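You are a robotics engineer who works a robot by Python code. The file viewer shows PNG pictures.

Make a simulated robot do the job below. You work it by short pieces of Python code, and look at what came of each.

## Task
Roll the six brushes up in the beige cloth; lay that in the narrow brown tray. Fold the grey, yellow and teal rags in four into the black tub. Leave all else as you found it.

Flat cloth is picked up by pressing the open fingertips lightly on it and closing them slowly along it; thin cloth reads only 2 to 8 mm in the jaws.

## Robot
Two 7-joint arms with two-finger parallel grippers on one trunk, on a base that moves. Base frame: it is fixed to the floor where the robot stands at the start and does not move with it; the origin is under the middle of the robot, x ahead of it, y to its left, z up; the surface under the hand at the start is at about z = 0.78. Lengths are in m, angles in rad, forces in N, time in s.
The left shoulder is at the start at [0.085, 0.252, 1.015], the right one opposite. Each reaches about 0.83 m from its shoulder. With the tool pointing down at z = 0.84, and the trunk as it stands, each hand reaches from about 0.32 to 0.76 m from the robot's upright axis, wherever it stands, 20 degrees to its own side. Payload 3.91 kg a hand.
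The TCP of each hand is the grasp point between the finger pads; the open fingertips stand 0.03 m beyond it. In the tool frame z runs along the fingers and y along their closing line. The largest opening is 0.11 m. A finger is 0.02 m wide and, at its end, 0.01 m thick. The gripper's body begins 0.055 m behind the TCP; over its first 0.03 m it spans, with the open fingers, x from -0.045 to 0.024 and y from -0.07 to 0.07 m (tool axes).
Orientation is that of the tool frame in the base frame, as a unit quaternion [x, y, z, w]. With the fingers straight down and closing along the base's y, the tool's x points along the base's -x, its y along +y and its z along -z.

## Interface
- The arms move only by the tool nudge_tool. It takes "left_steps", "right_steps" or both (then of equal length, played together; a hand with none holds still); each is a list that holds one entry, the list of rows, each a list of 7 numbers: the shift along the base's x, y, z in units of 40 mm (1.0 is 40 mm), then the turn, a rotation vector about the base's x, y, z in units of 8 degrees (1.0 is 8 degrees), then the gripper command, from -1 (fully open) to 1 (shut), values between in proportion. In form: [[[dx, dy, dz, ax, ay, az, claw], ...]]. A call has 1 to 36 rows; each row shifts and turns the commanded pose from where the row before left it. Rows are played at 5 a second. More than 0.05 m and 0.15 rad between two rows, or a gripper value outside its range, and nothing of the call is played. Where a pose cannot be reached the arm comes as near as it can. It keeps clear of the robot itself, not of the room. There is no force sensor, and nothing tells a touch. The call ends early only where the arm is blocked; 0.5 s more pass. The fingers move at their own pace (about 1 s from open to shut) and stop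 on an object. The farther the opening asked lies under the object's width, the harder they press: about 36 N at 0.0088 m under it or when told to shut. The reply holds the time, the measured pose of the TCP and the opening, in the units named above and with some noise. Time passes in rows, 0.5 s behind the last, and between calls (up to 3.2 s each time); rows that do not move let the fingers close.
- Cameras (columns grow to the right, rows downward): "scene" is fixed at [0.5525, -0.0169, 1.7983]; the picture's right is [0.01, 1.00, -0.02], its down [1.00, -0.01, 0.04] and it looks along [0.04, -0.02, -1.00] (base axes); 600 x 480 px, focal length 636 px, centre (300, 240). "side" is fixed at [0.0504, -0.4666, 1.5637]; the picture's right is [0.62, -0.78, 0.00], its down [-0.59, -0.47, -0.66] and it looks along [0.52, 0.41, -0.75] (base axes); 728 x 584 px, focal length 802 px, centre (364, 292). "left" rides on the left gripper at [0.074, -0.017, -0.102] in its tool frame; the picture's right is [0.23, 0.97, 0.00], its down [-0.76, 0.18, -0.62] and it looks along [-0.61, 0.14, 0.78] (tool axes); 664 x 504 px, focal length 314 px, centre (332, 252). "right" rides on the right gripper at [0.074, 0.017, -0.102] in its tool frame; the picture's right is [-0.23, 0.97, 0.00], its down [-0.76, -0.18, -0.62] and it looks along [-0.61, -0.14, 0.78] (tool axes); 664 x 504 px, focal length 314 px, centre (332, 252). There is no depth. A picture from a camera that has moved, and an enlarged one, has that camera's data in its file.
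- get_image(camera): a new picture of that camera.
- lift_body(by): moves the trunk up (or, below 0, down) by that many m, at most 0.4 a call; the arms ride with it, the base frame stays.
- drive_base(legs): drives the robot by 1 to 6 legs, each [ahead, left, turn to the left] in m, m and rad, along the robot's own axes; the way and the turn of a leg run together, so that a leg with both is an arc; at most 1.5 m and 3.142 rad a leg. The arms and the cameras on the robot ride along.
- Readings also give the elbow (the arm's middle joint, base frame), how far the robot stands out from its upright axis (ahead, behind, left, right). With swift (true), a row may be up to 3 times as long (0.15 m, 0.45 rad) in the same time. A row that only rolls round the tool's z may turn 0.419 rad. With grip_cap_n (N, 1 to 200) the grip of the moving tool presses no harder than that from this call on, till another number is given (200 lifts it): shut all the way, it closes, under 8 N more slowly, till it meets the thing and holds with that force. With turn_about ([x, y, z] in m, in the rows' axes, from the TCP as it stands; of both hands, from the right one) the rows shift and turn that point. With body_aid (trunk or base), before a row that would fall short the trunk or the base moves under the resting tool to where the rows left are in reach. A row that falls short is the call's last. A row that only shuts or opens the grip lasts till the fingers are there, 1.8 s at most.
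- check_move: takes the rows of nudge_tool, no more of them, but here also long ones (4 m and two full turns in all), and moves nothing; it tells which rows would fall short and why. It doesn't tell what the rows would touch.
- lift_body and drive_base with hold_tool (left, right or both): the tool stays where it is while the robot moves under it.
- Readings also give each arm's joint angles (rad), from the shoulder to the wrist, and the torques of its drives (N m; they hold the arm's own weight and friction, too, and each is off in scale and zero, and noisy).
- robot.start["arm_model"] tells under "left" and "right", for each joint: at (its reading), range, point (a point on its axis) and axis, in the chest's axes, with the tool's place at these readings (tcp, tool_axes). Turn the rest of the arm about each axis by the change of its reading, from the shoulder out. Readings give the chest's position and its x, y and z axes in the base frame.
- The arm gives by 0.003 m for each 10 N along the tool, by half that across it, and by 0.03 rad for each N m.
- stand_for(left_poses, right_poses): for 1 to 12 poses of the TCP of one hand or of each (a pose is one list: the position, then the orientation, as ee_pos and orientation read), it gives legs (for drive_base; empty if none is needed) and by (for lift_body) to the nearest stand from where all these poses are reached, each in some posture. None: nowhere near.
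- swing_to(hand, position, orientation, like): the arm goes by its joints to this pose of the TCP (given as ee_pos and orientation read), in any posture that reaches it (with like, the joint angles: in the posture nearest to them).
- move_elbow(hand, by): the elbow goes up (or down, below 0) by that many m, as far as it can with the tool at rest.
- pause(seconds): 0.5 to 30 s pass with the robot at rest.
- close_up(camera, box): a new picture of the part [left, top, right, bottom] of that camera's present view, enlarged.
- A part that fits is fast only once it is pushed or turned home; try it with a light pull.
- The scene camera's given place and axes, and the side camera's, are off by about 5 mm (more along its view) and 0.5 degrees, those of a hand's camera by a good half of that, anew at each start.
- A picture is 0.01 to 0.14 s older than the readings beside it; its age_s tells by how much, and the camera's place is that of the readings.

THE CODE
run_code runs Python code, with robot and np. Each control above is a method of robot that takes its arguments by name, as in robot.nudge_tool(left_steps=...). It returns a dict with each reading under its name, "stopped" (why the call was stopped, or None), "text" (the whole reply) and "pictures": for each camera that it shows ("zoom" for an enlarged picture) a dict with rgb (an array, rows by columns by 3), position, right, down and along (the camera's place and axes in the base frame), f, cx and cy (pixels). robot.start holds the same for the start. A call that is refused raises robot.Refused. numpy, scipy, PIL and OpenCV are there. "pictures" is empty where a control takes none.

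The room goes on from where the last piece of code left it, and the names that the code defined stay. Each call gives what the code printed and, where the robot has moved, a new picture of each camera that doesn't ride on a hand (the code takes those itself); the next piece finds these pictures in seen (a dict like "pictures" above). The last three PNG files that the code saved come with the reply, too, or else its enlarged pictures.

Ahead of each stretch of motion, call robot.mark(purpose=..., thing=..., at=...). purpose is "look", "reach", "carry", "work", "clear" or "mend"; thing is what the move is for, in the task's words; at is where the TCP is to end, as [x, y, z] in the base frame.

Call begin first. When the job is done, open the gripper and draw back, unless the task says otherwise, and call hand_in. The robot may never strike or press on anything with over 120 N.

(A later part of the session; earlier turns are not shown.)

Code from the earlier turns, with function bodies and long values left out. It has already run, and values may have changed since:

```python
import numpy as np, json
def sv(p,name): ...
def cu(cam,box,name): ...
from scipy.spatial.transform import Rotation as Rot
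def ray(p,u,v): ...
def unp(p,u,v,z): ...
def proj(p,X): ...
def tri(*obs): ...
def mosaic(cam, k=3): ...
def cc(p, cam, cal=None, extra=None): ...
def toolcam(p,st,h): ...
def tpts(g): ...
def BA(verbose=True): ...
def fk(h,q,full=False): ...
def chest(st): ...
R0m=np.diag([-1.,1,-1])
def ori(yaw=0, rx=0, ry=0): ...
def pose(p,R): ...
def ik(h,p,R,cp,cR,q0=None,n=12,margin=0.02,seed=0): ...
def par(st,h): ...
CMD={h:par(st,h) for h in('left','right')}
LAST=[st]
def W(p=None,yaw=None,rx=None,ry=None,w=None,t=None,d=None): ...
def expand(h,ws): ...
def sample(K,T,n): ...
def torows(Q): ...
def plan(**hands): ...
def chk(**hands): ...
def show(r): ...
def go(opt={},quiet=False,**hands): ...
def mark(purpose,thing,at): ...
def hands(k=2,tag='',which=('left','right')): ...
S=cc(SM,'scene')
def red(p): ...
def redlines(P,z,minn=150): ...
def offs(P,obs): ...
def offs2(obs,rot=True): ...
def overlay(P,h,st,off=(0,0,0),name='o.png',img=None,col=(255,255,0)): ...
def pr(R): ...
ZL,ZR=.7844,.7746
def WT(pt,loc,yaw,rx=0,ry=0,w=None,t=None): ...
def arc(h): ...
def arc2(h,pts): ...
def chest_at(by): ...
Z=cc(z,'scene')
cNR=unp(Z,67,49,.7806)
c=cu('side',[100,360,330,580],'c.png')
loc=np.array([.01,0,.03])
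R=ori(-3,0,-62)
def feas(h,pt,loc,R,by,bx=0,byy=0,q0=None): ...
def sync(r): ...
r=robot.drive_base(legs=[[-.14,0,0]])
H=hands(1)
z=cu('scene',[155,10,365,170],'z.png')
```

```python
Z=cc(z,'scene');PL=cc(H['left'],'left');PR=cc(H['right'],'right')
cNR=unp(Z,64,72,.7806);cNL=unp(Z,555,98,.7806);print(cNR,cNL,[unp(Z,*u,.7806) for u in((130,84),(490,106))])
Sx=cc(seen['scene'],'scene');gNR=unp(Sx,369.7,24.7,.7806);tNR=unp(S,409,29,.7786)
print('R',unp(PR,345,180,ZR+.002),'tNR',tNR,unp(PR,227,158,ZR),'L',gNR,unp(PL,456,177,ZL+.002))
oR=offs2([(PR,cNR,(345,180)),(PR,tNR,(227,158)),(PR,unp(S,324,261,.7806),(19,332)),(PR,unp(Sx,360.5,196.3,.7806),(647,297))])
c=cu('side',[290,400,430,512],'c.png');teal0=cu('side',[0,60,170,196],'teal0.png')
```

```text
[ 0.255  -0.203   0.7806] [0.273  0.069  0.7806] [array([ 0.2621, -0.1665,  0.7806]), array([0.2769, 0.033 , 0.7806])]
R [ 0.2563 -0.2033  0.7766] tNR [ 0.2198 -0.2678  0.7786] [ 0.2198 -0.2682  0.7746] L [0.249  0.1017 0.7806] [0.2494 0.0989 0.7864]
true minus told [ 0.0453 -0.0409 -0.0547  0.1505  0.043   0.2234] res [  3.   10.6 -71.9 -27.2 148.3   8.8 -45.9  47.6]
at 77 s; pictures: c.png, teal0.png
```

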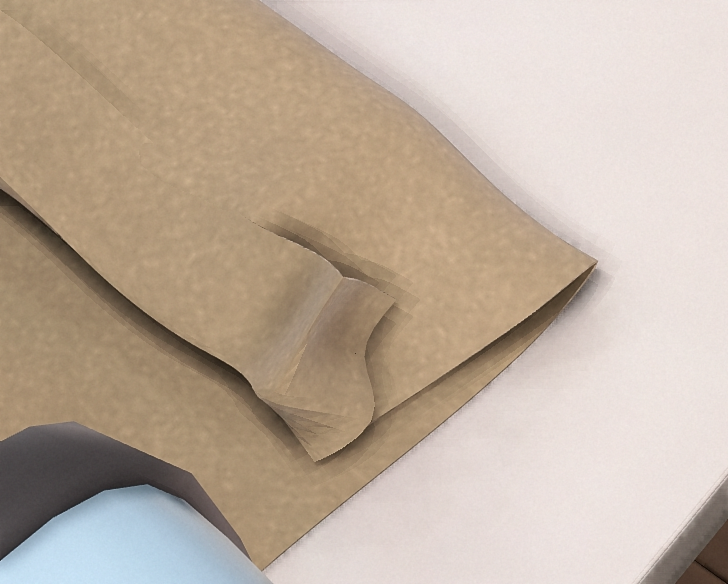

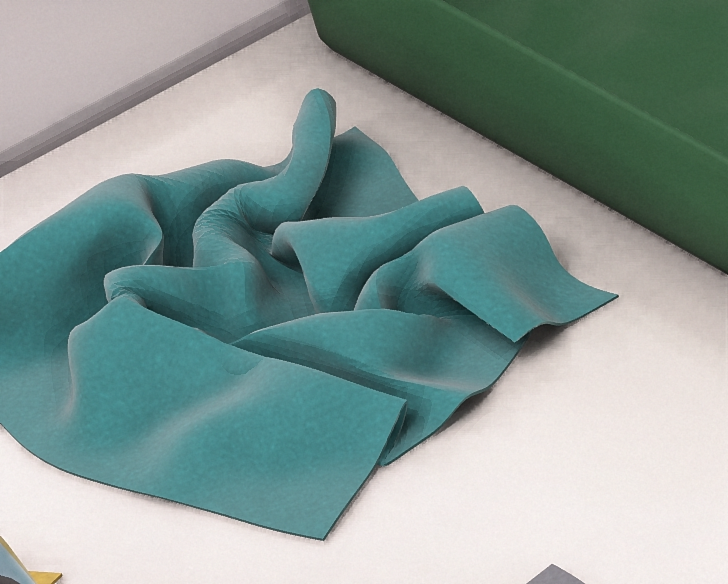

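```python
def oriL(yaw,lean=0,roll=0):
    # lean about the closing axis (below 0: fingers point along the hand's ahead), roll about the level axis across it
    return Rot.from_euler('z',yaw,degrees=True)*Rot.from_euler('x',roll,degrees=True)*Rot.from_euler('y',lean,degrees=True)*Rot.from_matrix(R0m)
def WL(pt,yaw,lean,roll=0,w=None,t=None,loc=None):
    R=oriL(yaw,lean,roll)
    if loc is None: loc=[.0095*np.clip(-lean/8,-1,1),0,.03]
    k=pr(R);k['yaw']+=360*np.round((yaw-k['yaw'])/360)
    return W(np.array(pt,float)-R.apply(loc),**k,w=w,t=t)
def low(r,h):
    Rt=Rot.from_quat(r[h+'_orientation']);t=np.array(r[h+'_ee_pos']);w=r[h+'_grip_width']/2+.003
    c=[min((t+Rt.apply([x,s*w,.03]) for x in(-.0095,.0095)),key=lambda p:p[2]) for s in(-1,1)]
    return np.array(c),np.degrees(np.arcsin(Rt.apply([0,1,0])[2])).round(2)
pR=np.array([.271,-.175]);pL=np.array([.285,.038])
r1=[WL([*pR,ZR+.012],-4,-60,w=.044,t=2.0)];l1=[WL([*pL,ZL+.012],-4,-60,w=.044,t=2.0)]
r=chk(left=l1+[WL([*pL,ZL-.002],-4,-60)],right=r1+[WL([*pR,ZR-.002],-4,-60)])
```

```text
12 rows: right hand would fall short: row 4, 5 (row 4: joint 4 at its end (1 is at the shoulder); short by 0.003 m and 0.052 rad; another posture of the arm reaches the last pose; with body_aid the robot looks for a place from which the rows are in reach)
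at 77 s; pictures: scene, side
```

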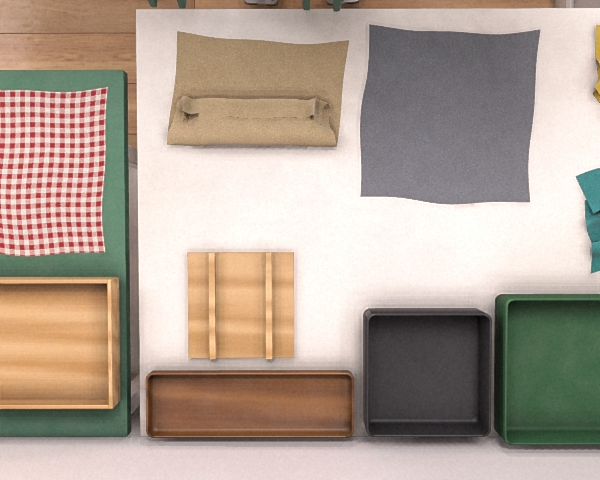

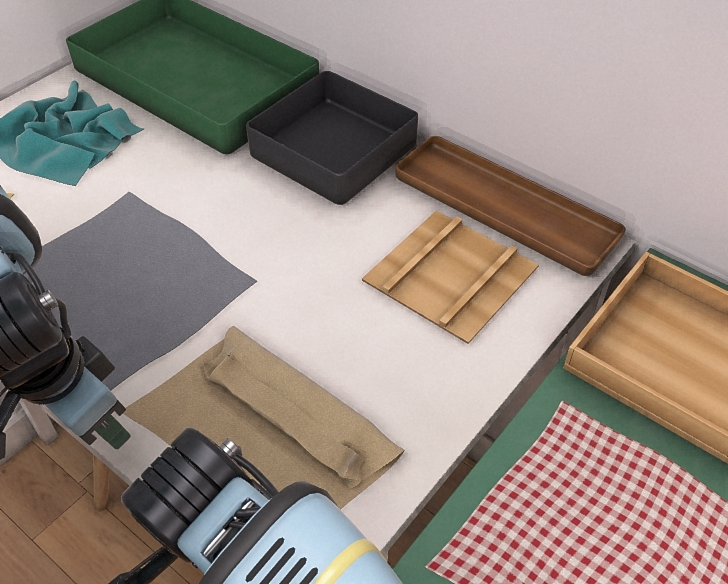

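```python
r1=[WL([pR[0]-.002,-.182,ZR+.024],-4,-30,w=.044,t=1.0),WL([*pR,ZR+.012],-4,-60,t=1.3)];l1=[WL([pL[0]-.008,.035,ZL+.028],-4,-30,w=.044,t=1.0),WL([*pL,ZL+.012],-4,-60,t=1.3)]
r=chk(left=l1+[WL([*pL,ZL-.002],-4,-60)],right=r1+[WL([*pR,ZR-.002],-4,-60)])
assert 'every row' in r['text']
mark('reach','beige cloth',WL([*pR,ZR],-4,-60)['p'])
r=go(left=l1,right=r1)
for h in CMD:print(h,low(r,h))
H=hands(1);z=cu('scene',[155,0,365,168],'z.png')
```

```text
14 rows: every row is in reach
left [0.2633 0.0396 0.82  ] ang [ -1.9  -3.4 -60.4] w 0.0437 err mm [-0.5  0.1  0.4] deg [-0.  -0.4  0.1] tq [14.54, -3.13, 7.96, 2.01, -0.61, -0.36, -0.06]
right [ 0.2495 -0.1734  0.8104] ang [ -1.8  -3.3 -60.1] w 0.0443 err mm [-0.3  0.1  0.6] deg [-0.1 -0.2  0.2] tq [12.2, 0.4, 5.65, 5.68, -0.8, -0.2, -0.26]
t 79.7 stopped None chest [-0.0931, 0.0002, 1.1401]
left (array([[0.283 , 0.0134, 0.7969],
       [0.2863, 0.063 , 0.7969]]), np.float64(-0.01))
right (array([[ 0.2691, -0.1999,  0.7873],
       [ 0.2724, -0.1497,  0.7872]]), np.float64(-0.08))
at 80 s; pictures: scene, side, left.png, right.png, z.png
```

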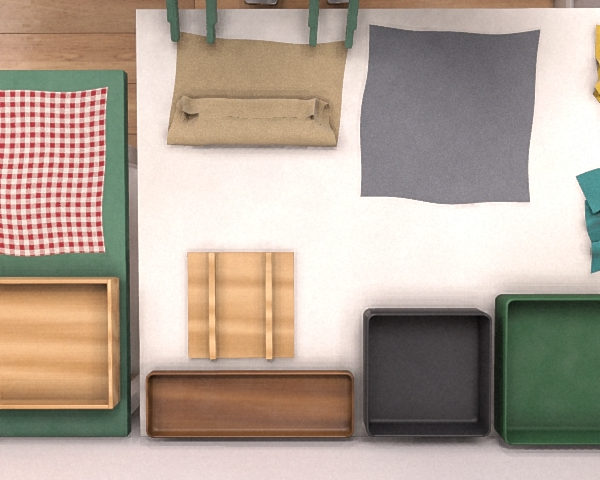

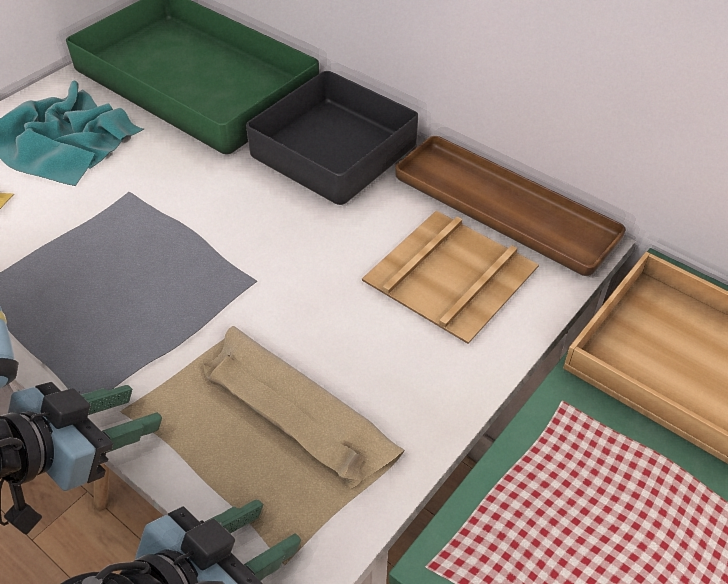

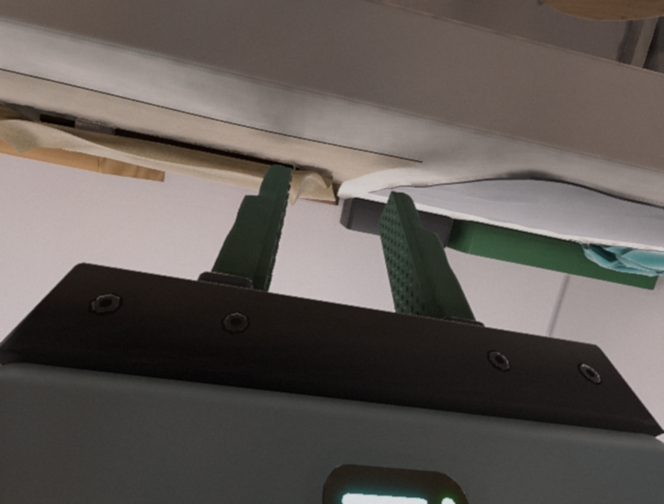

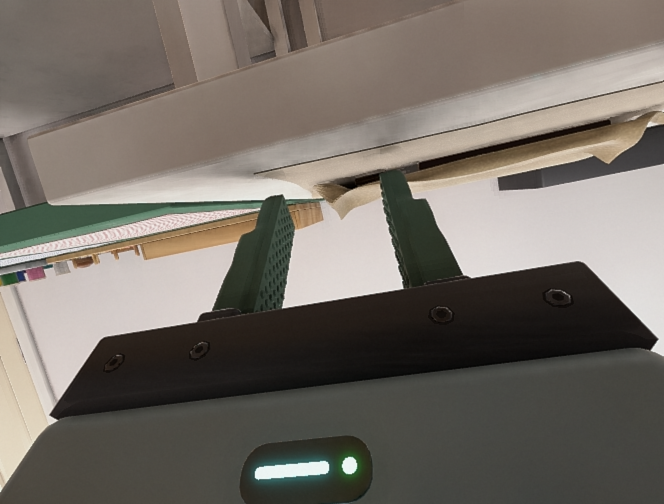

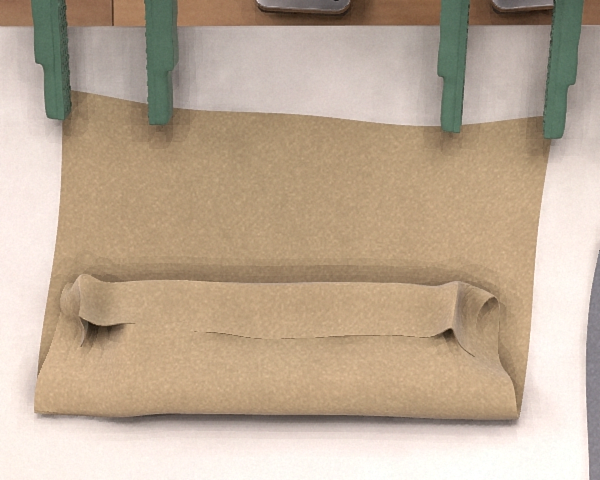

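```python
def multi(cam,box,hs,offsd,name):
    p=robot.close_up(camera=cam,box=box)['pictures']['zoom'];P=cc(p,cam);im=None
    for h in hs: im=overlay(P,h,LAST[0],offsd[h],name,img=im)
    return P
OFF={'left':np.array([0,.002,-.0058]),'right':np.array([0,.001,.004])}
P1=multi('scene',[160,0,360,70],['left','right'],OFF,'o1.png')
P2=multi('side',[80,375,180,455],['left'],OFF,'o2.png')
P3=multi('side',[210,490,320,578],['right'],OFF,'o3.png')
PL=cc(H['left'],'left');PR=cc(H['right'],'right')
for P,uv,X in((PL,(422,161),cNL),(PR,(254,174),cNR)):
    o,d=ray(P,*uv);print(o+d*(X[0]-o[0])/d[0],X)
```

```text
[0.273  0.0672 0.7838] [0.273  0.069  0.7806]
[ 0.255  -0.2032  0.7779] [ 0.255  -0.203   0.7806]
at 80 s; pictures: o1.png, o2.png, o3.png
```

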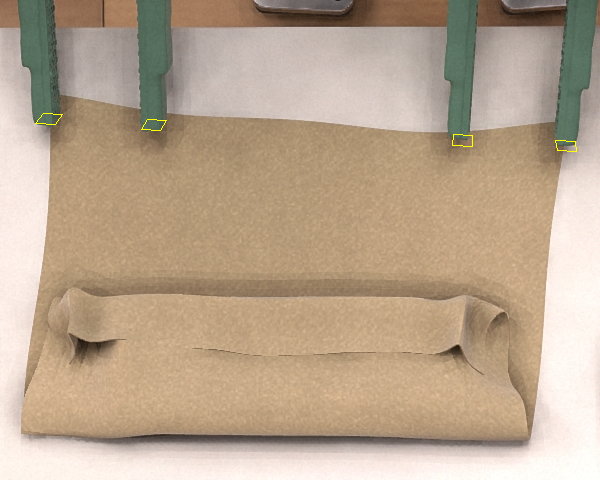

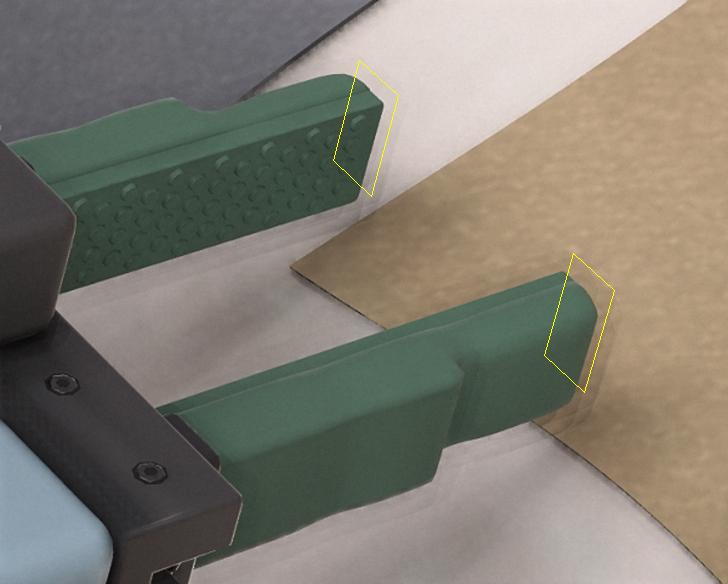

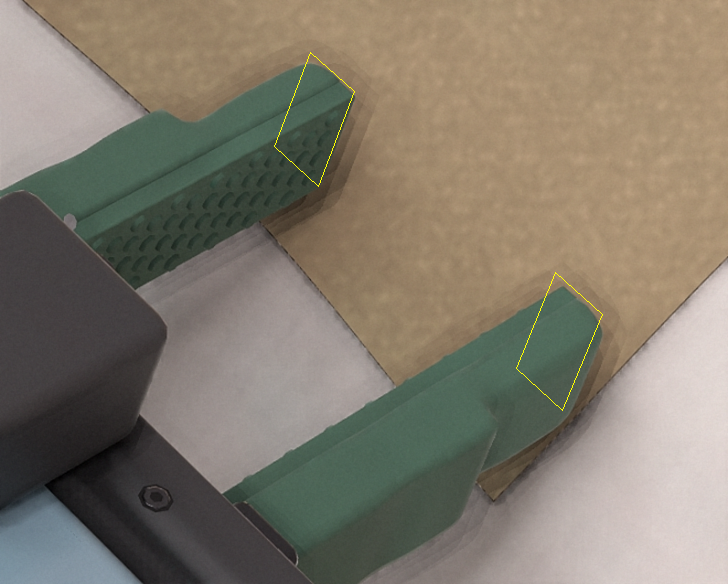

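```python
pL=np.array([.288,.038]);pR=np.array([.271,-.1745])
def press(hs,want=.0033):
    # top up the light press to the wanted give of the arm
    r=LAST[0];out={}
    for h in hs:
        e=r[h+'_ee_pos'][2]-CMD[h][2];out[h]=-(want-e) if e>0.0009 else -want
    print('top up',out);return out
r=go(left=[WL([*pL,.7808],-4,-60,t=.9)],right=[WL([*pR,.7738],-4,-60,t=.9)])
for h in CMD:print(h,low(r,h))
```

```text
left [0.2656 0.039  0.8077] ang [ -1.6  -3.6 -60.8] w 0.0437 err mm [-1.2 -0.5  3.7] deg [-0.4 -0.8  0.1] tq [11.96, -2.97, 5.34, 1.34, 0.39, 0.8, -0.04]
right [ 0.2496 -0.173   0.8011] ang [ -1.7  -3.5 -60.7] w 0.0443 err mm [-0.2  0.   4.1] deg [-0.3 -0.7  0.1] tq [7.75, -0.03, 2.84, 3.7, 0.52, 0.55, -0.07]
t 80.7 stopped None chest [-0.0947, 0.0002, 1.141]
left (array([[0.2854, 0.0126, 0.7849],
       [0.2888, 0.0622, 0.7846]]), np.float64(-0.35))
right (array([[ 0.2694, -0.1996,  0.7783],
       [ 0.2728, -0.1495,  0.778 ]]), np.float64(-0.26))
at 81 s; pictures: scene, side
```

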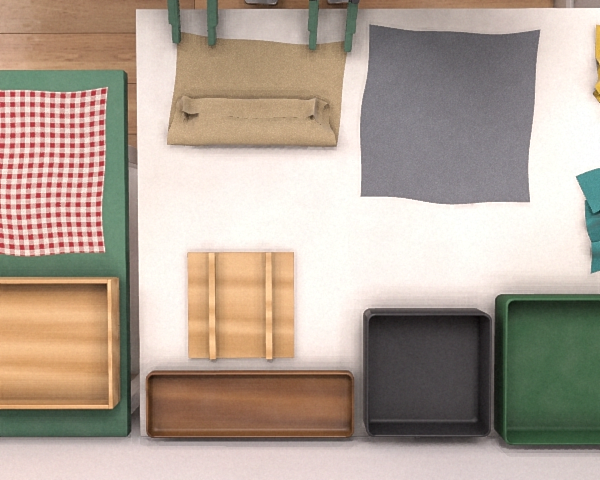

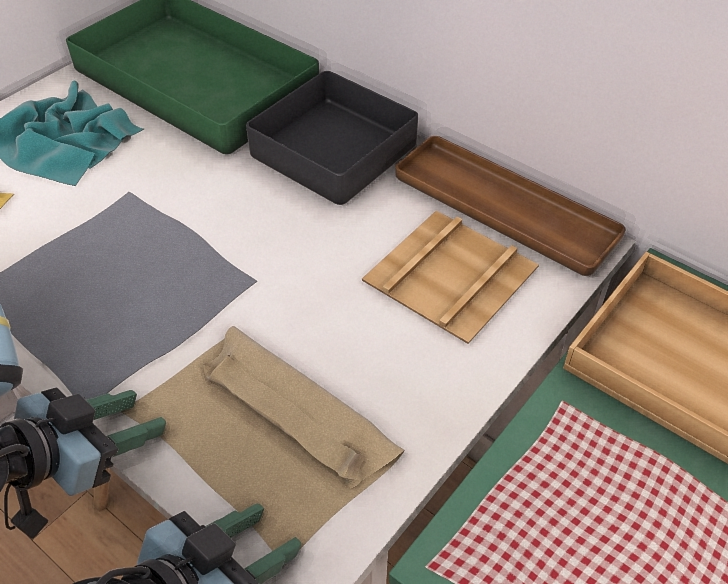

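```python
u=np.array([np.sin(np.radians(4)),np.cos(np.radians(4)),0])
r=go(left=[W(d=-u*.0195,w=0,t=2.4),W(t=.2)],right=[W(d=u*.0195,w=0,t=2.4),W(t=.2)])
z=cu('scene',[155,0,365,168],'z.png');c=cu('side',[90,360,350,570],'c.png')
```

```text
left [0.2646 0.0202 0.8079] ang [ -1.5  -3.5 -61. ] w 0.0024 err mm [-0.9  0.2  3.9] deg [-0.5 -1.1  0.2] tq [11.17, -3.71, 5.69, 1.98, 0.35, 0.92, 0.04]
right [ 0.2502 -0.1537  0.8012] ang [ -1.9  -3.3 -60.5] w 0.0022 err mm [-1.  -0.1  4.2] deg [ 0.1 -0.6  0.2] tq [8.82, -0.23, 3.4, 4.8, 0.63, 0.78, -0.2]
t 88.5 stopped None chest [-0.0941, 0.0002, 1.1402]
at 89 s; pictures: scene, side, z.png, c.png
```

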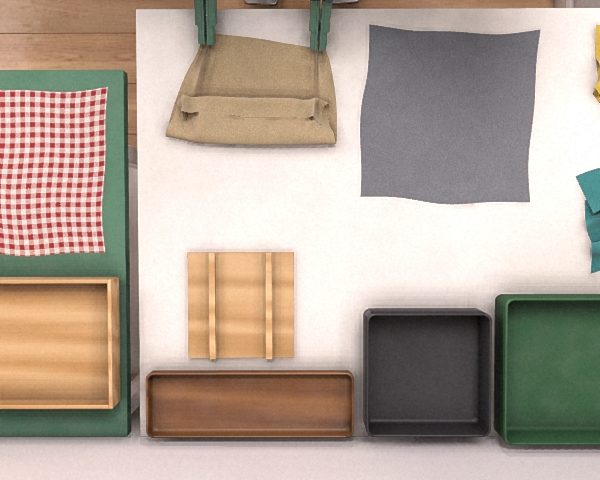

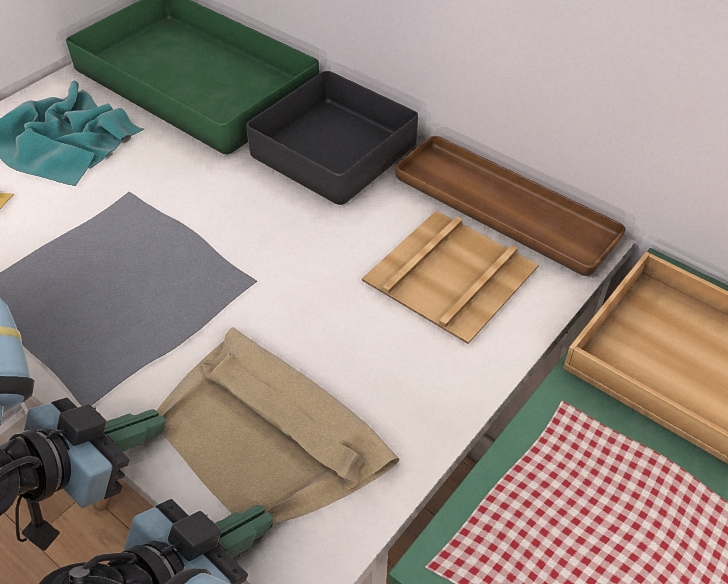

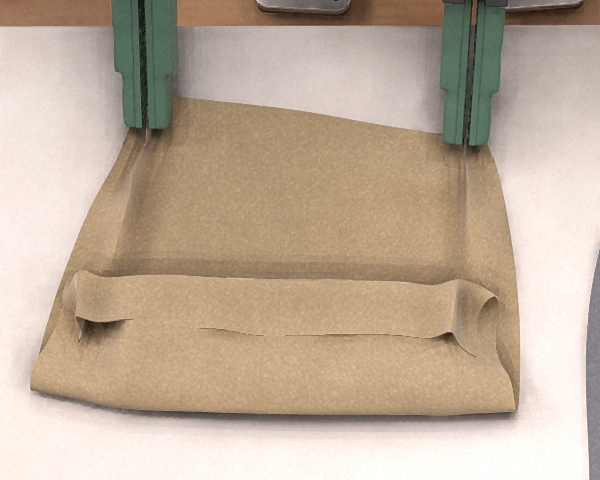

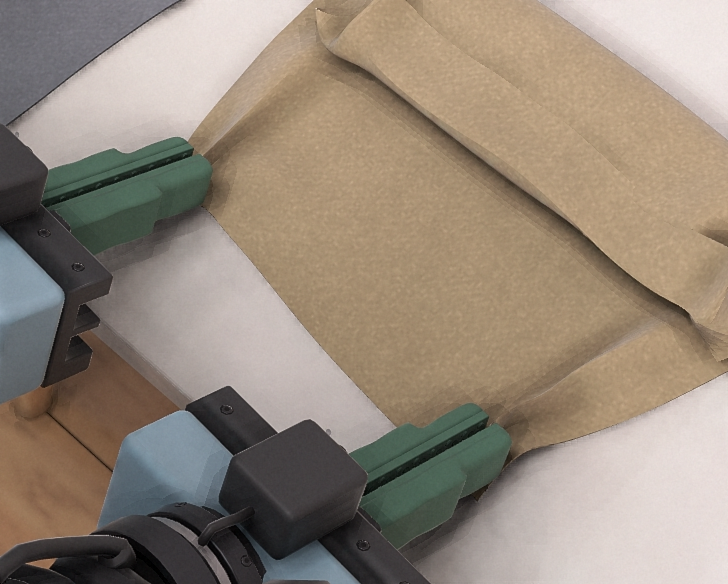

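```python
loc=[.0095,0,.03]
def arc3(h,pts):
    zt=.783 if h=='left' else .776;out=[]
    for x,dz,ln,t in pts:
        f=np.clip((x-.28)/.12,0,1)
        y=(.019*(1-f)+.003*f) if h=='left' else (-.1535*(1-f)-.1695*f)
        dx=(.0085*(1-f)+.004*f) if h=='left' else (-.008*(1-f)-.002*f)
        out.append(WL([x+dx,y,zt+dz],-4+2*f,ln,t=t,loc=loc))
    return out
p1=[(.286,.022,-53,.6),(.306,.054,-36,.7),(.34,.079,-18,.7),(.375,.087,0,.7),(.403,.085,14,.7)]
r=chk(left=arc3('left',p1),right=arc3('right',p1))
assert 'every row' in r['text']
mark('work','beige cloth',arc3('right',p1)[-1]['p'])
r=go(left=arc3('left',p1),right=arc3('right',p1))
H=hands(1)
```

```text
17 rows: every row is in reach
left [0.4222 0.0016 0.8952] ang [-2.   0.4 13.8] w 0.0022 err mm [-1.3 -0.8  0.4] deg [-0.1 -0.2 -0.1] tq [23.65, -2.06, 8.02, -0.09, 0.02, 0.01, 0.06]
right [ 0.4161 -0.1702  0.888 ] ang [-1.9  0.5 13.8] w 0.0022 err mm [-1.4 -0.1  0.2] deg [-0.  -0.2  0. ] tq [22.3, -1.32, 8.31, 1.8, -0.05, -0.01, -0.21]
t 92.6 stopped None chest [-0.093, 0.0003, 1.1403]
at 93 s; pictures: scene, side, left.png, right.png
```

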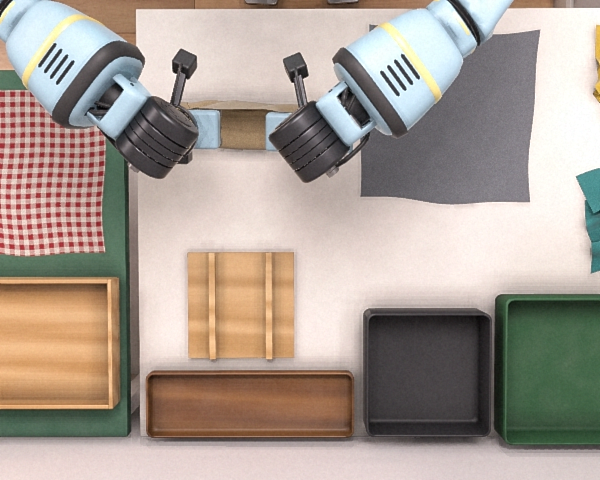

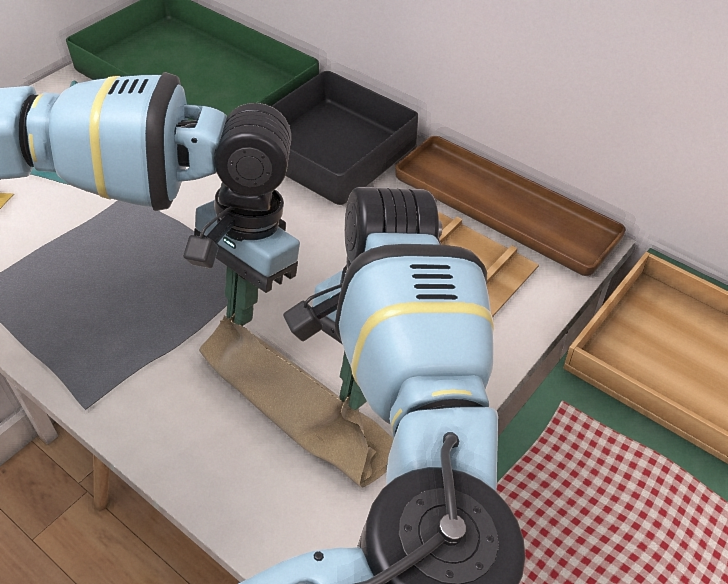

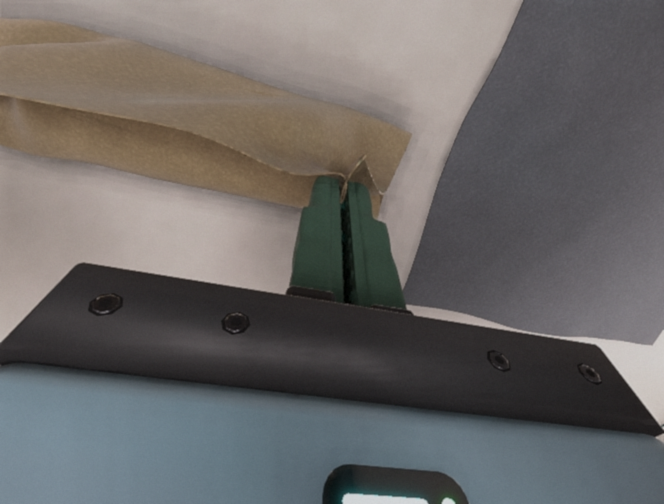

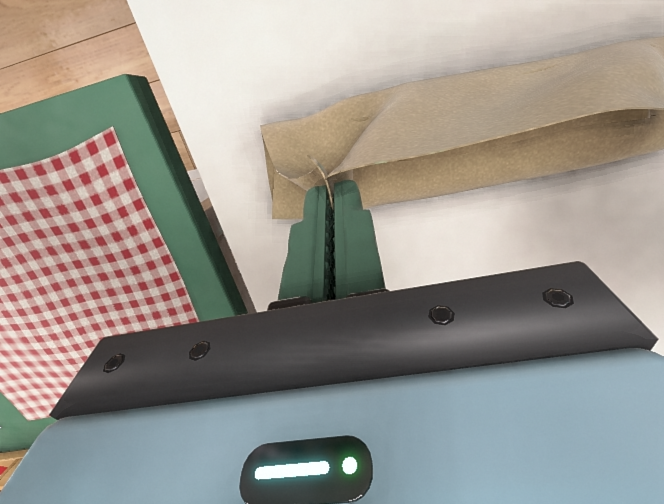

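```python
print(LAST[0]['stands out'],LAST[0]['robot x, y, heading'])
for yl,yr,x in((-.03,-.17,.815),(-.1,-.24,.815),(-.15,-.29,.815),(-.2,-.34,.81),(.2,.06,.81),(.3,.16,.81),(.45,.31,.81),(.6,.46,.81)):
    r=robot.stand_for(right_poses=[pose([x,yr,.815],ori(90,0,-40))],left_poses=[pose([x,yl,.815],ori(-90,0,-40))]);print(yl,yr,r['legs'],r['by'])
```

```text
[0.67, 0.29, 0.31, 0.45] [-0.1378, 0.0061, -0.001]
-0.03 -0.17 [[0.225, 0.0, 0.0]] -0.2
-0.1 -0.24 [[0.225, 0.0, 0.0], [0.0, 0.0, -0.262]] -0.1
-0.15 -0.29 [[0.225, -0.45, 0.0], [0.0, 0.0, 0.262]] -0.2
-0.2 -0.34 [[0.225, -0.45, 0.0], [0.0, 0.0, 0.262]] -0.2
0.2 0.06 [[0.225, 0.15, 0.0]] -0.2
0.3 0.16 [[0.225, 0.225, 0.0]] -0.2
0.45 0.31 [[0.225, 0.225, 0.0]] -0.2
0.6 0.46 None None
at 93 s; pictures: scene, side
```

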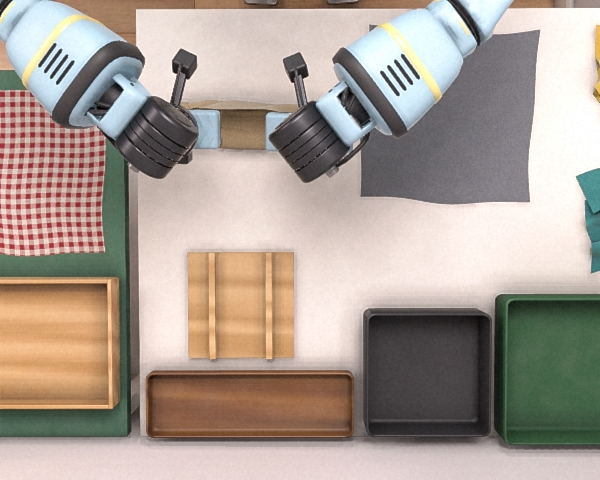

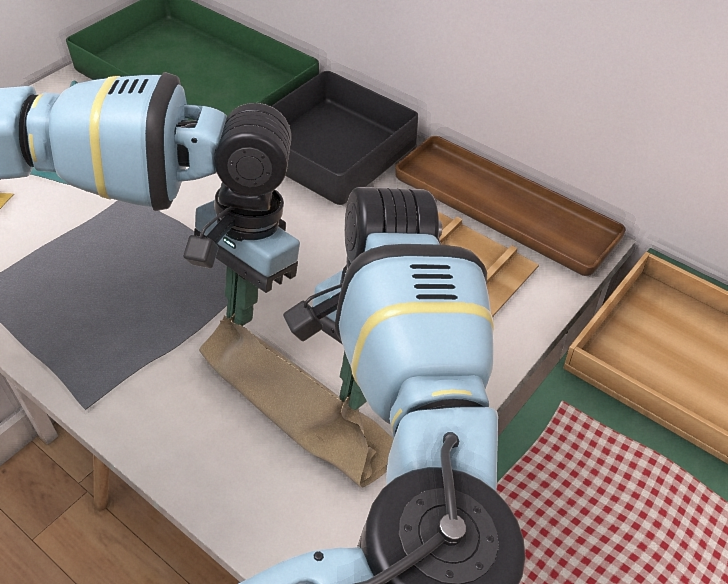

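```python
for h,pt in(('right',(.447,-.17,.812)),('left',(.453,0.0,.818))): print(h,feas(h,pt,loc,oriL(-2,55),.12,.073,0))
mark('work','beige cloth',CMD['right'][:3])
r=robot.drive_base(legs=[[.212,0,0]],hold_tool='both');LAST[0]=r;show(r);print(r['robot x, y, heading'],r['stands out']);sync(r)
p2=[(.425,.074,28,.6),(.442,.055,44,.7),(.45,.034,55,.8)]
r=chk(left=arc3('left',p2),right=arc3('right',p2))
H=hands(1)
```

```text
right 0.000 q[ 1.62  0.5  -1.5   1.34  2.   -1.96  0.97] elbow[ 0.42 -0.38  1.01] wrist[ 0.63 -0.18  0.93]
left 0.000 q[ 1.69  0.01 -1.59  0.96  2.07 -1.92  1.  ] elbow[0.45 0.23 1.01] wrist[ 0.64 -0.01  0.94]
left [0.422  0.0018 0.8949] ang [-2.   0.2 13.8] w 0.0022 err mm [-1.5 -0.6  0.1] deg [-0.3 -0.2 -0. ] tq [18.07, -2.91, 9.84, 0.32, 0.17, 0.06, -0.01]
right [ 0.4158 -0.1706  0.8875] ang [-1.9  0.6 14.2] w 0.0022 err mm [-1.7 -0.5 -0.3] deg [0.1 0.2 0. ] tq [15.23, -0.27, 8.64, 2.26, 0.13, 0.03, -0.27]
t 97.6 stopped None chest [0.1177, -0.0001, 1.1406]
[0.072, 0.0001, 0.0] [0.47, 0.29, 0.36, 0.54]
11 rows: every row is in reach
at 98 s; pictures: scene, side, left.png, right.png
```

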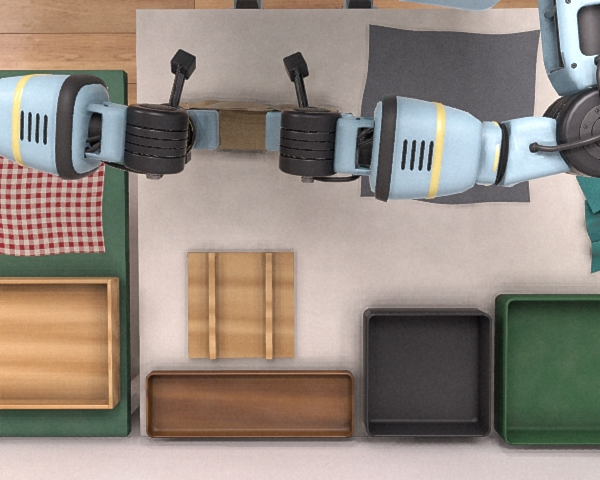

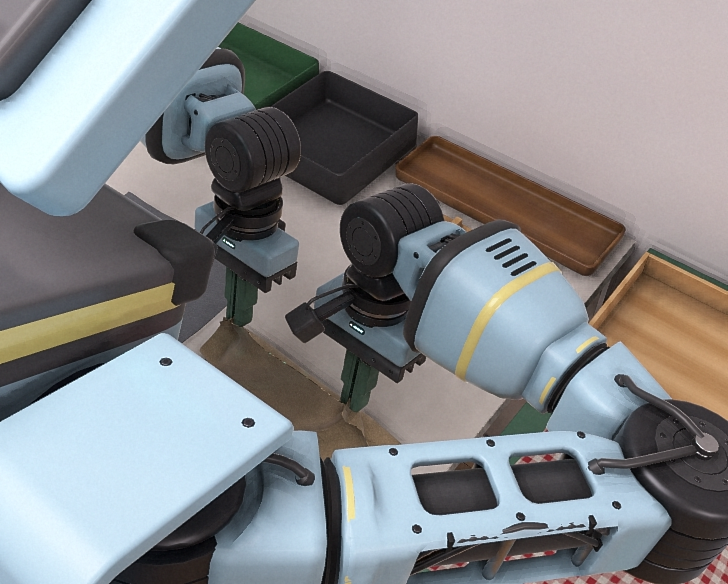

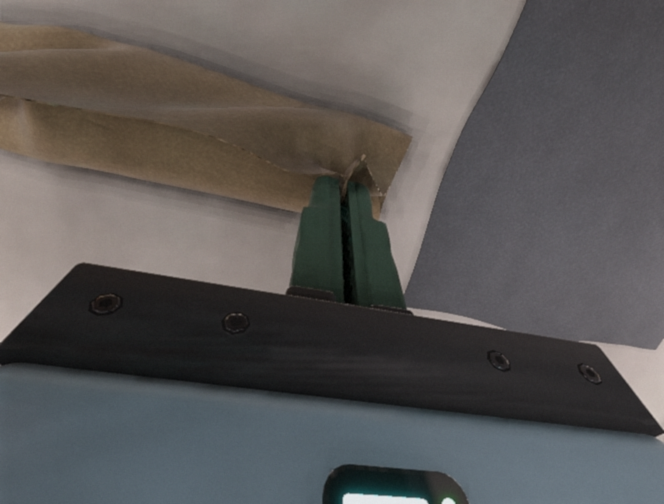

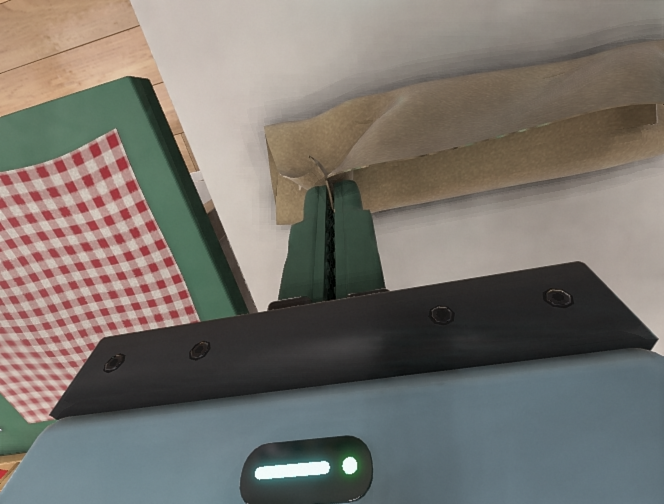

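```python
p2=[(.425,.074,28,.6),(.443,.055,44,.7),(.454,.032,55,.8)]
mark('work','beige cloth',arc3('right',p2)[-1]['p'])
r=go(left=arc3('left',p2),right=arc3('right',p2))
H=hands(1);z=cu('scene',[155,70,355,200],'z.png')
```

```text
left [0.4885 0.0021 0.8245] ang [-1.3  1.7 54.9] w 0.0022 err mm [0.5 0.1 0.1] deg [-0.1 -0.1 -0.2] tq [20.9, -3.91, 7.84, 0.91, 0.41, -0.34, -0.01]
right [ 0.4831 -0.1701  0.8174] ang [-1.4  1.9 55. ] w 0.0022 err mm [ 1.1  0.4 -0. ] deg [-0.   0.  -0.3] tq [20.36, -0.21, 7.96, 2.06, 0.36, -0.36, -0.23]
t 100.3 stopped None chest [0.1181, -0.0002, 1.14]
at 100 s; pictures: scene, side, left.png, right.png, z.png
```

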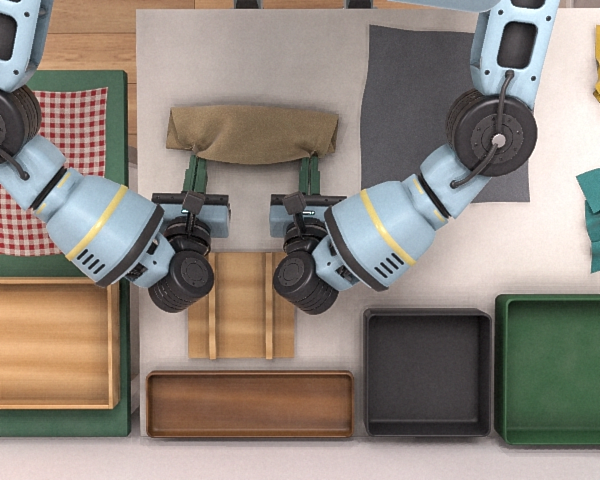

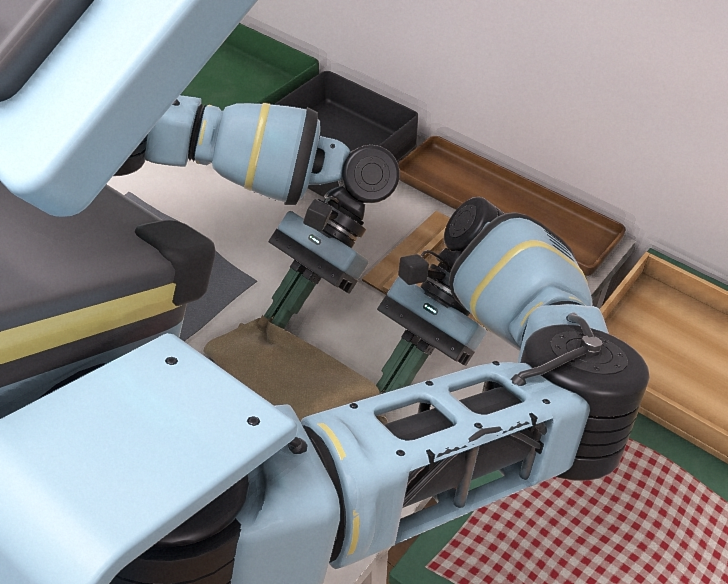

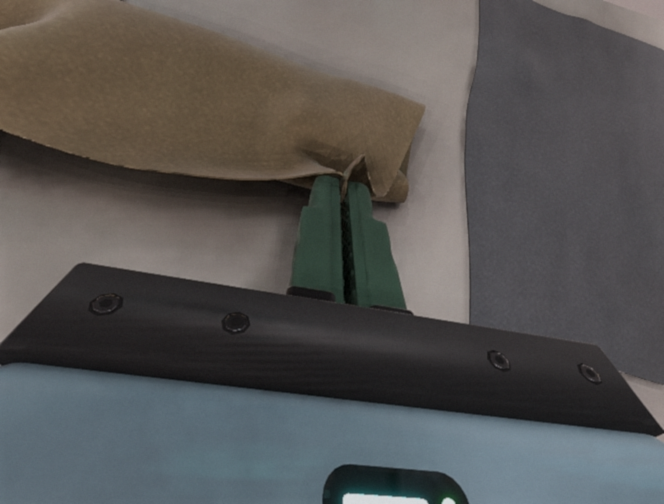

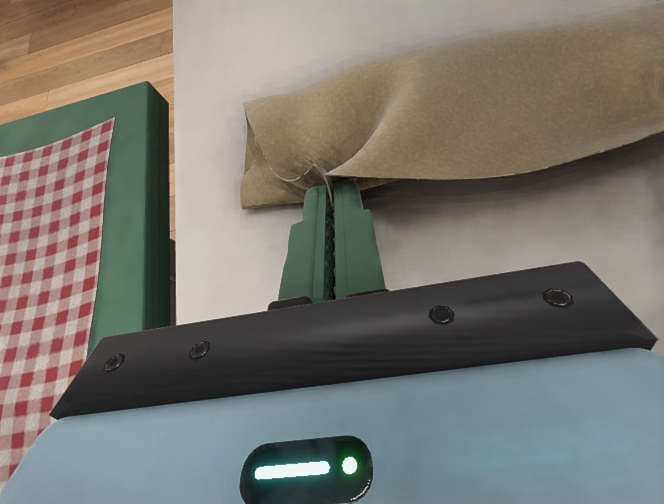

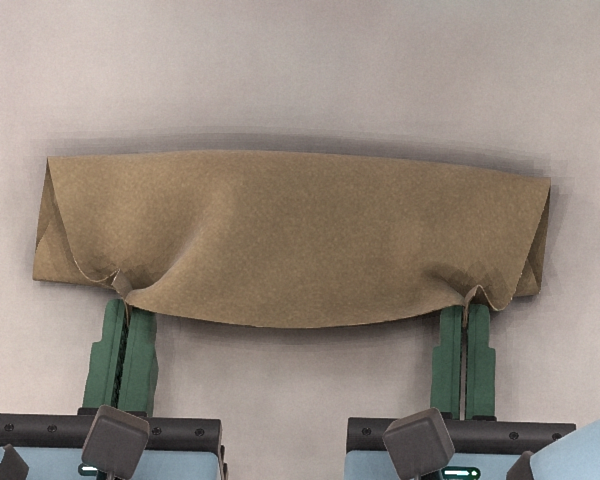

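```python
p3=[(.488,.03,50,1.0)]
r=chk(left=arc3('left',p3+[(.53,.024,42,1.)]),right=arc3('right',p3+[(.53,.024,42,1.)]))
mark('work','beige cloth',arc3('right',p3)[-1]['p'])
r=go(left=arc3('left',p3),right=arc3('right',p3))
H=hands(1);z=cu('scene',[155,70,355,200],'z.png')
```

```text
10 rows: every row is in reach
left [0.5215 0.0024 0.8247] ang [-1.2  1.6 50.2] w 0.0022 err mm [ 0.4  0.4 -0.3] deg [0.1 0.2 0.1] tq [21.97, -4.66, 7.44, 0.63, 0.46, -0.49, 0.0]
right [ 0.5159 -0.1705  0.8179] ang [-1.4  1.8 50. ] w 0.0022 err mm [ 0.8  0.  -0.1] deg [ 0.1  0.1 -0.3] tq [21.4, -0.76, 7.36, 1.88, 0.43, -0.47, -0.26]
t 101.7 stopped None chest [0.1181, -0.0002, 1.14]
at 102 s; pictures: scene, side, left.png, right.png, z.png
```

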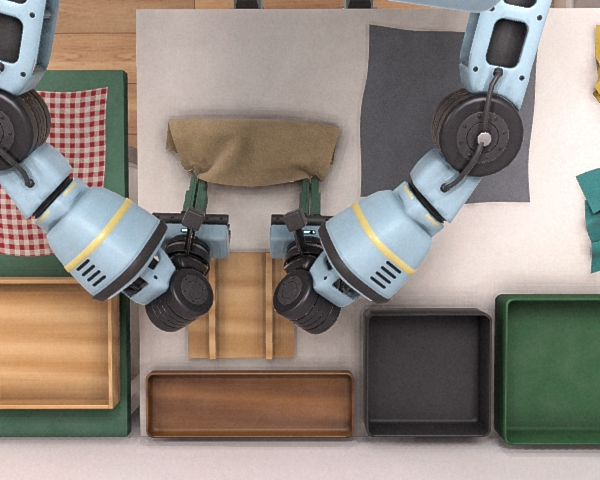

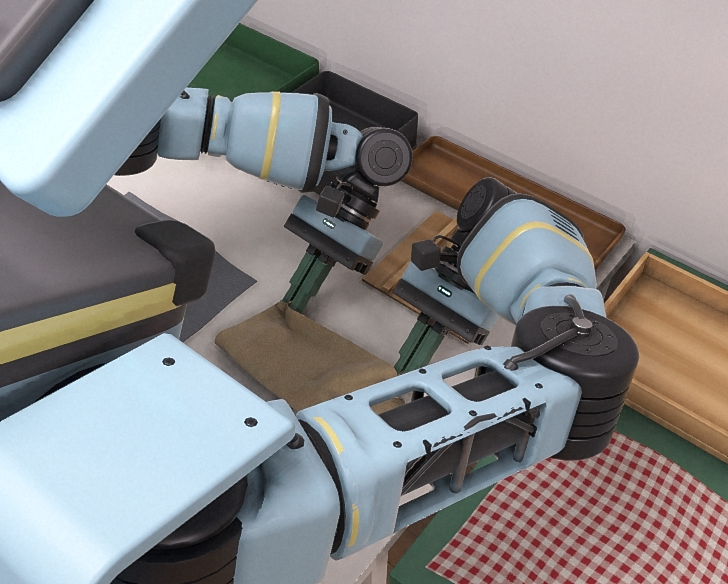

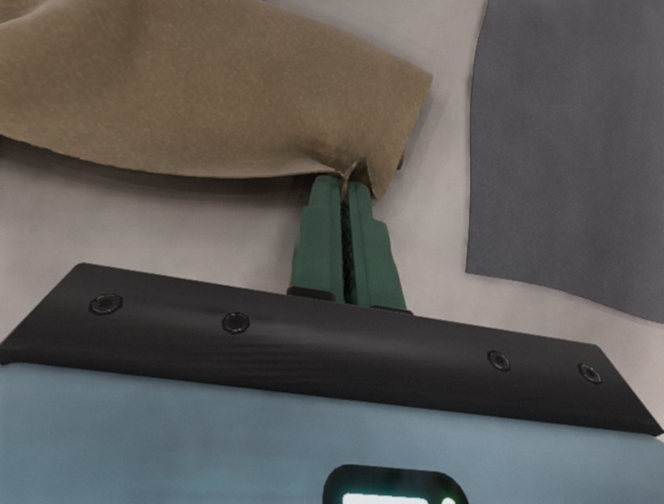

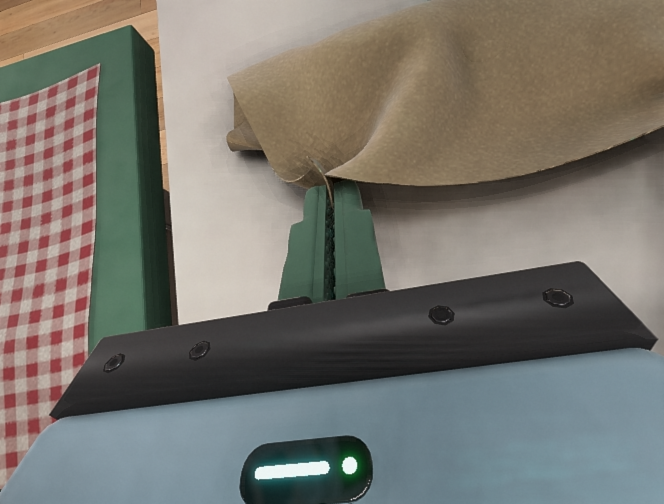

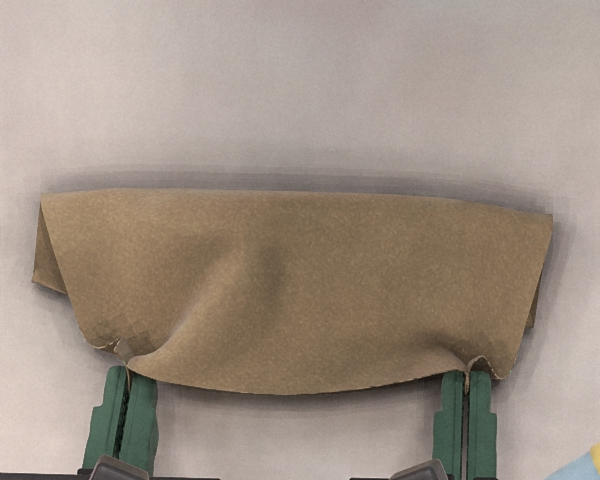

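```python
a=cu('left',[290,30,500,220],'a.png');b=cu('right',[190,40,400,220],'b.png');c=cu('side',[200,280,420,420],'c.png')
Z=cc(z,'scene')
for n,u,zz in(('nearR',(42,194),.79),('near1',(130,189),.795),('near2',(300,191),.795),('near3',(450,198),.795),('nearL',(552,214),.79),('farR',(33,281),.783),('farL',(533,328),.783),('edge',(290,395),.805)):print(n,unp(Z,*u,zz))
```

```text
nearR [ 0.3957 -0.2171  0.79  ]
near1 [ 0.3945 -0.17    0.795 ]
near2 [ 0.3967 -0.0812  0.795 ]
near3 [ 0.4014 -0.0028  0.795 ]
nearL [0.4097 0.0507 0.79  ]
farR [ 0.4403 -0.2242  0.783 ]
farL [0.4687 0.0404 0.783 ]
edge [ 0.5035 -0.0873  0.805 ]
at 102 s; pictures: a.png, b.png, c.png
```

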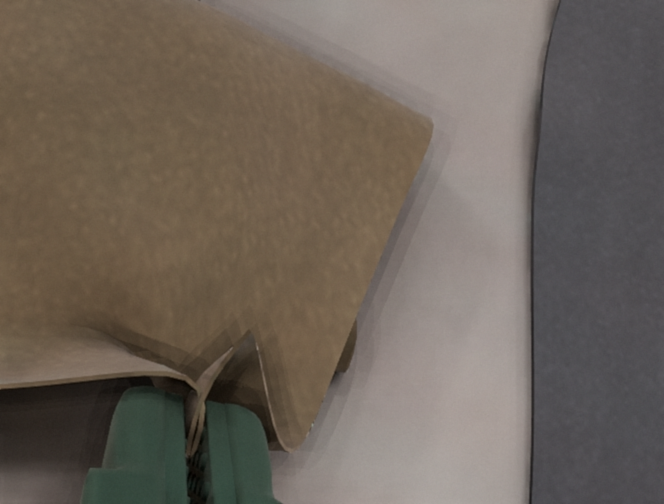

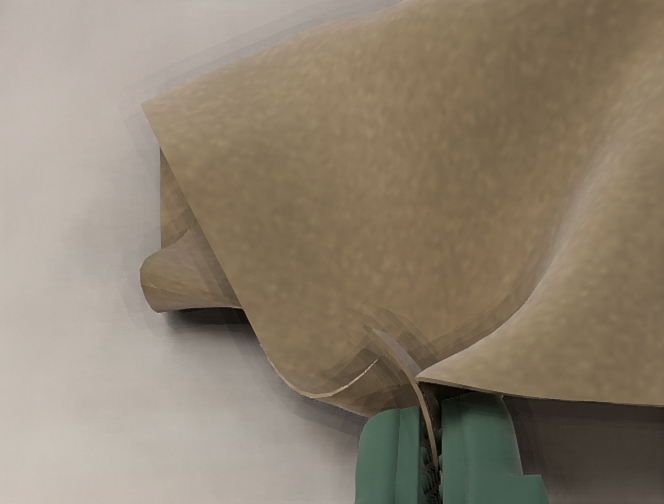

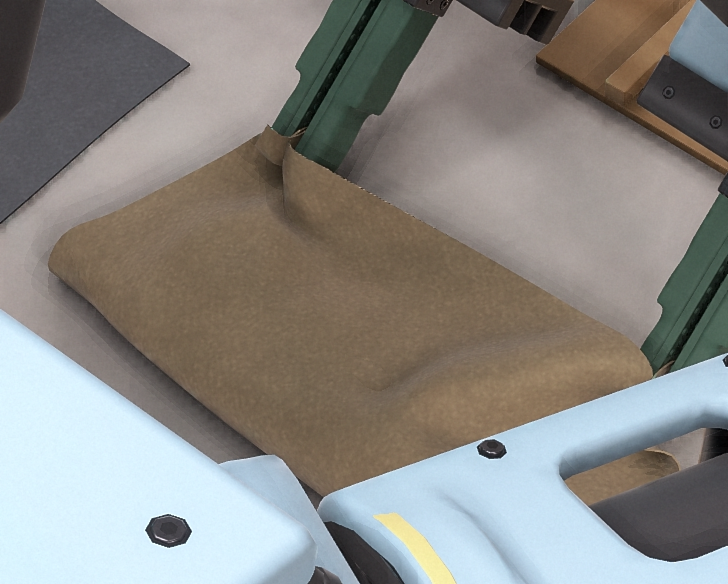

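```python
l1=arc3('left',[(.506,.021,46,1.0)])+[W(d=[0,.017,0],w=.04,t=.8),W(d=[.016,.004,.03],t=.6)]
r1=arc3('right',[(.517,.021,46,1.0)])+[W(d=[0,-.017,0],w=.04,t=.8),W(d=[.016,-.004,.03],t=.6)]
r=chk(left=l1,right=r1)
mark('work','beige cloth',r1[0]['p'])
r=go(left=l1,right=r1)
H=hands(1);z=cu('scene',[155,80,355,220],'z.png')
```

```text
12 rows: every row is in reach
left [0.5543 0.023  0.8481] ang [-1.3  1.6 46. ] w 0.0402 err mm [ 0.1 -0.   0.1] deg [ 0.1  0.  -0. ] tq [22.68, -3.04, 7.22, 0.11, 0.44, -0.33, 0.06]
right [ 0.5591 -0.1913  0.8411] ang [-1.4  1.6 45.9] w 0.0397 err mm [-0.1  0.2  0.1] deg [ 0.1 -0.1 -0.2] tq [21.89, -1.27, 7.89, 0.36, 0.32, -0.56, -0.28]
t 105.1 stopped None chest [0.118, 0.0001, 1.1413]
at 105 s; pictures: scene, side, left.png, right.png, z.png
```

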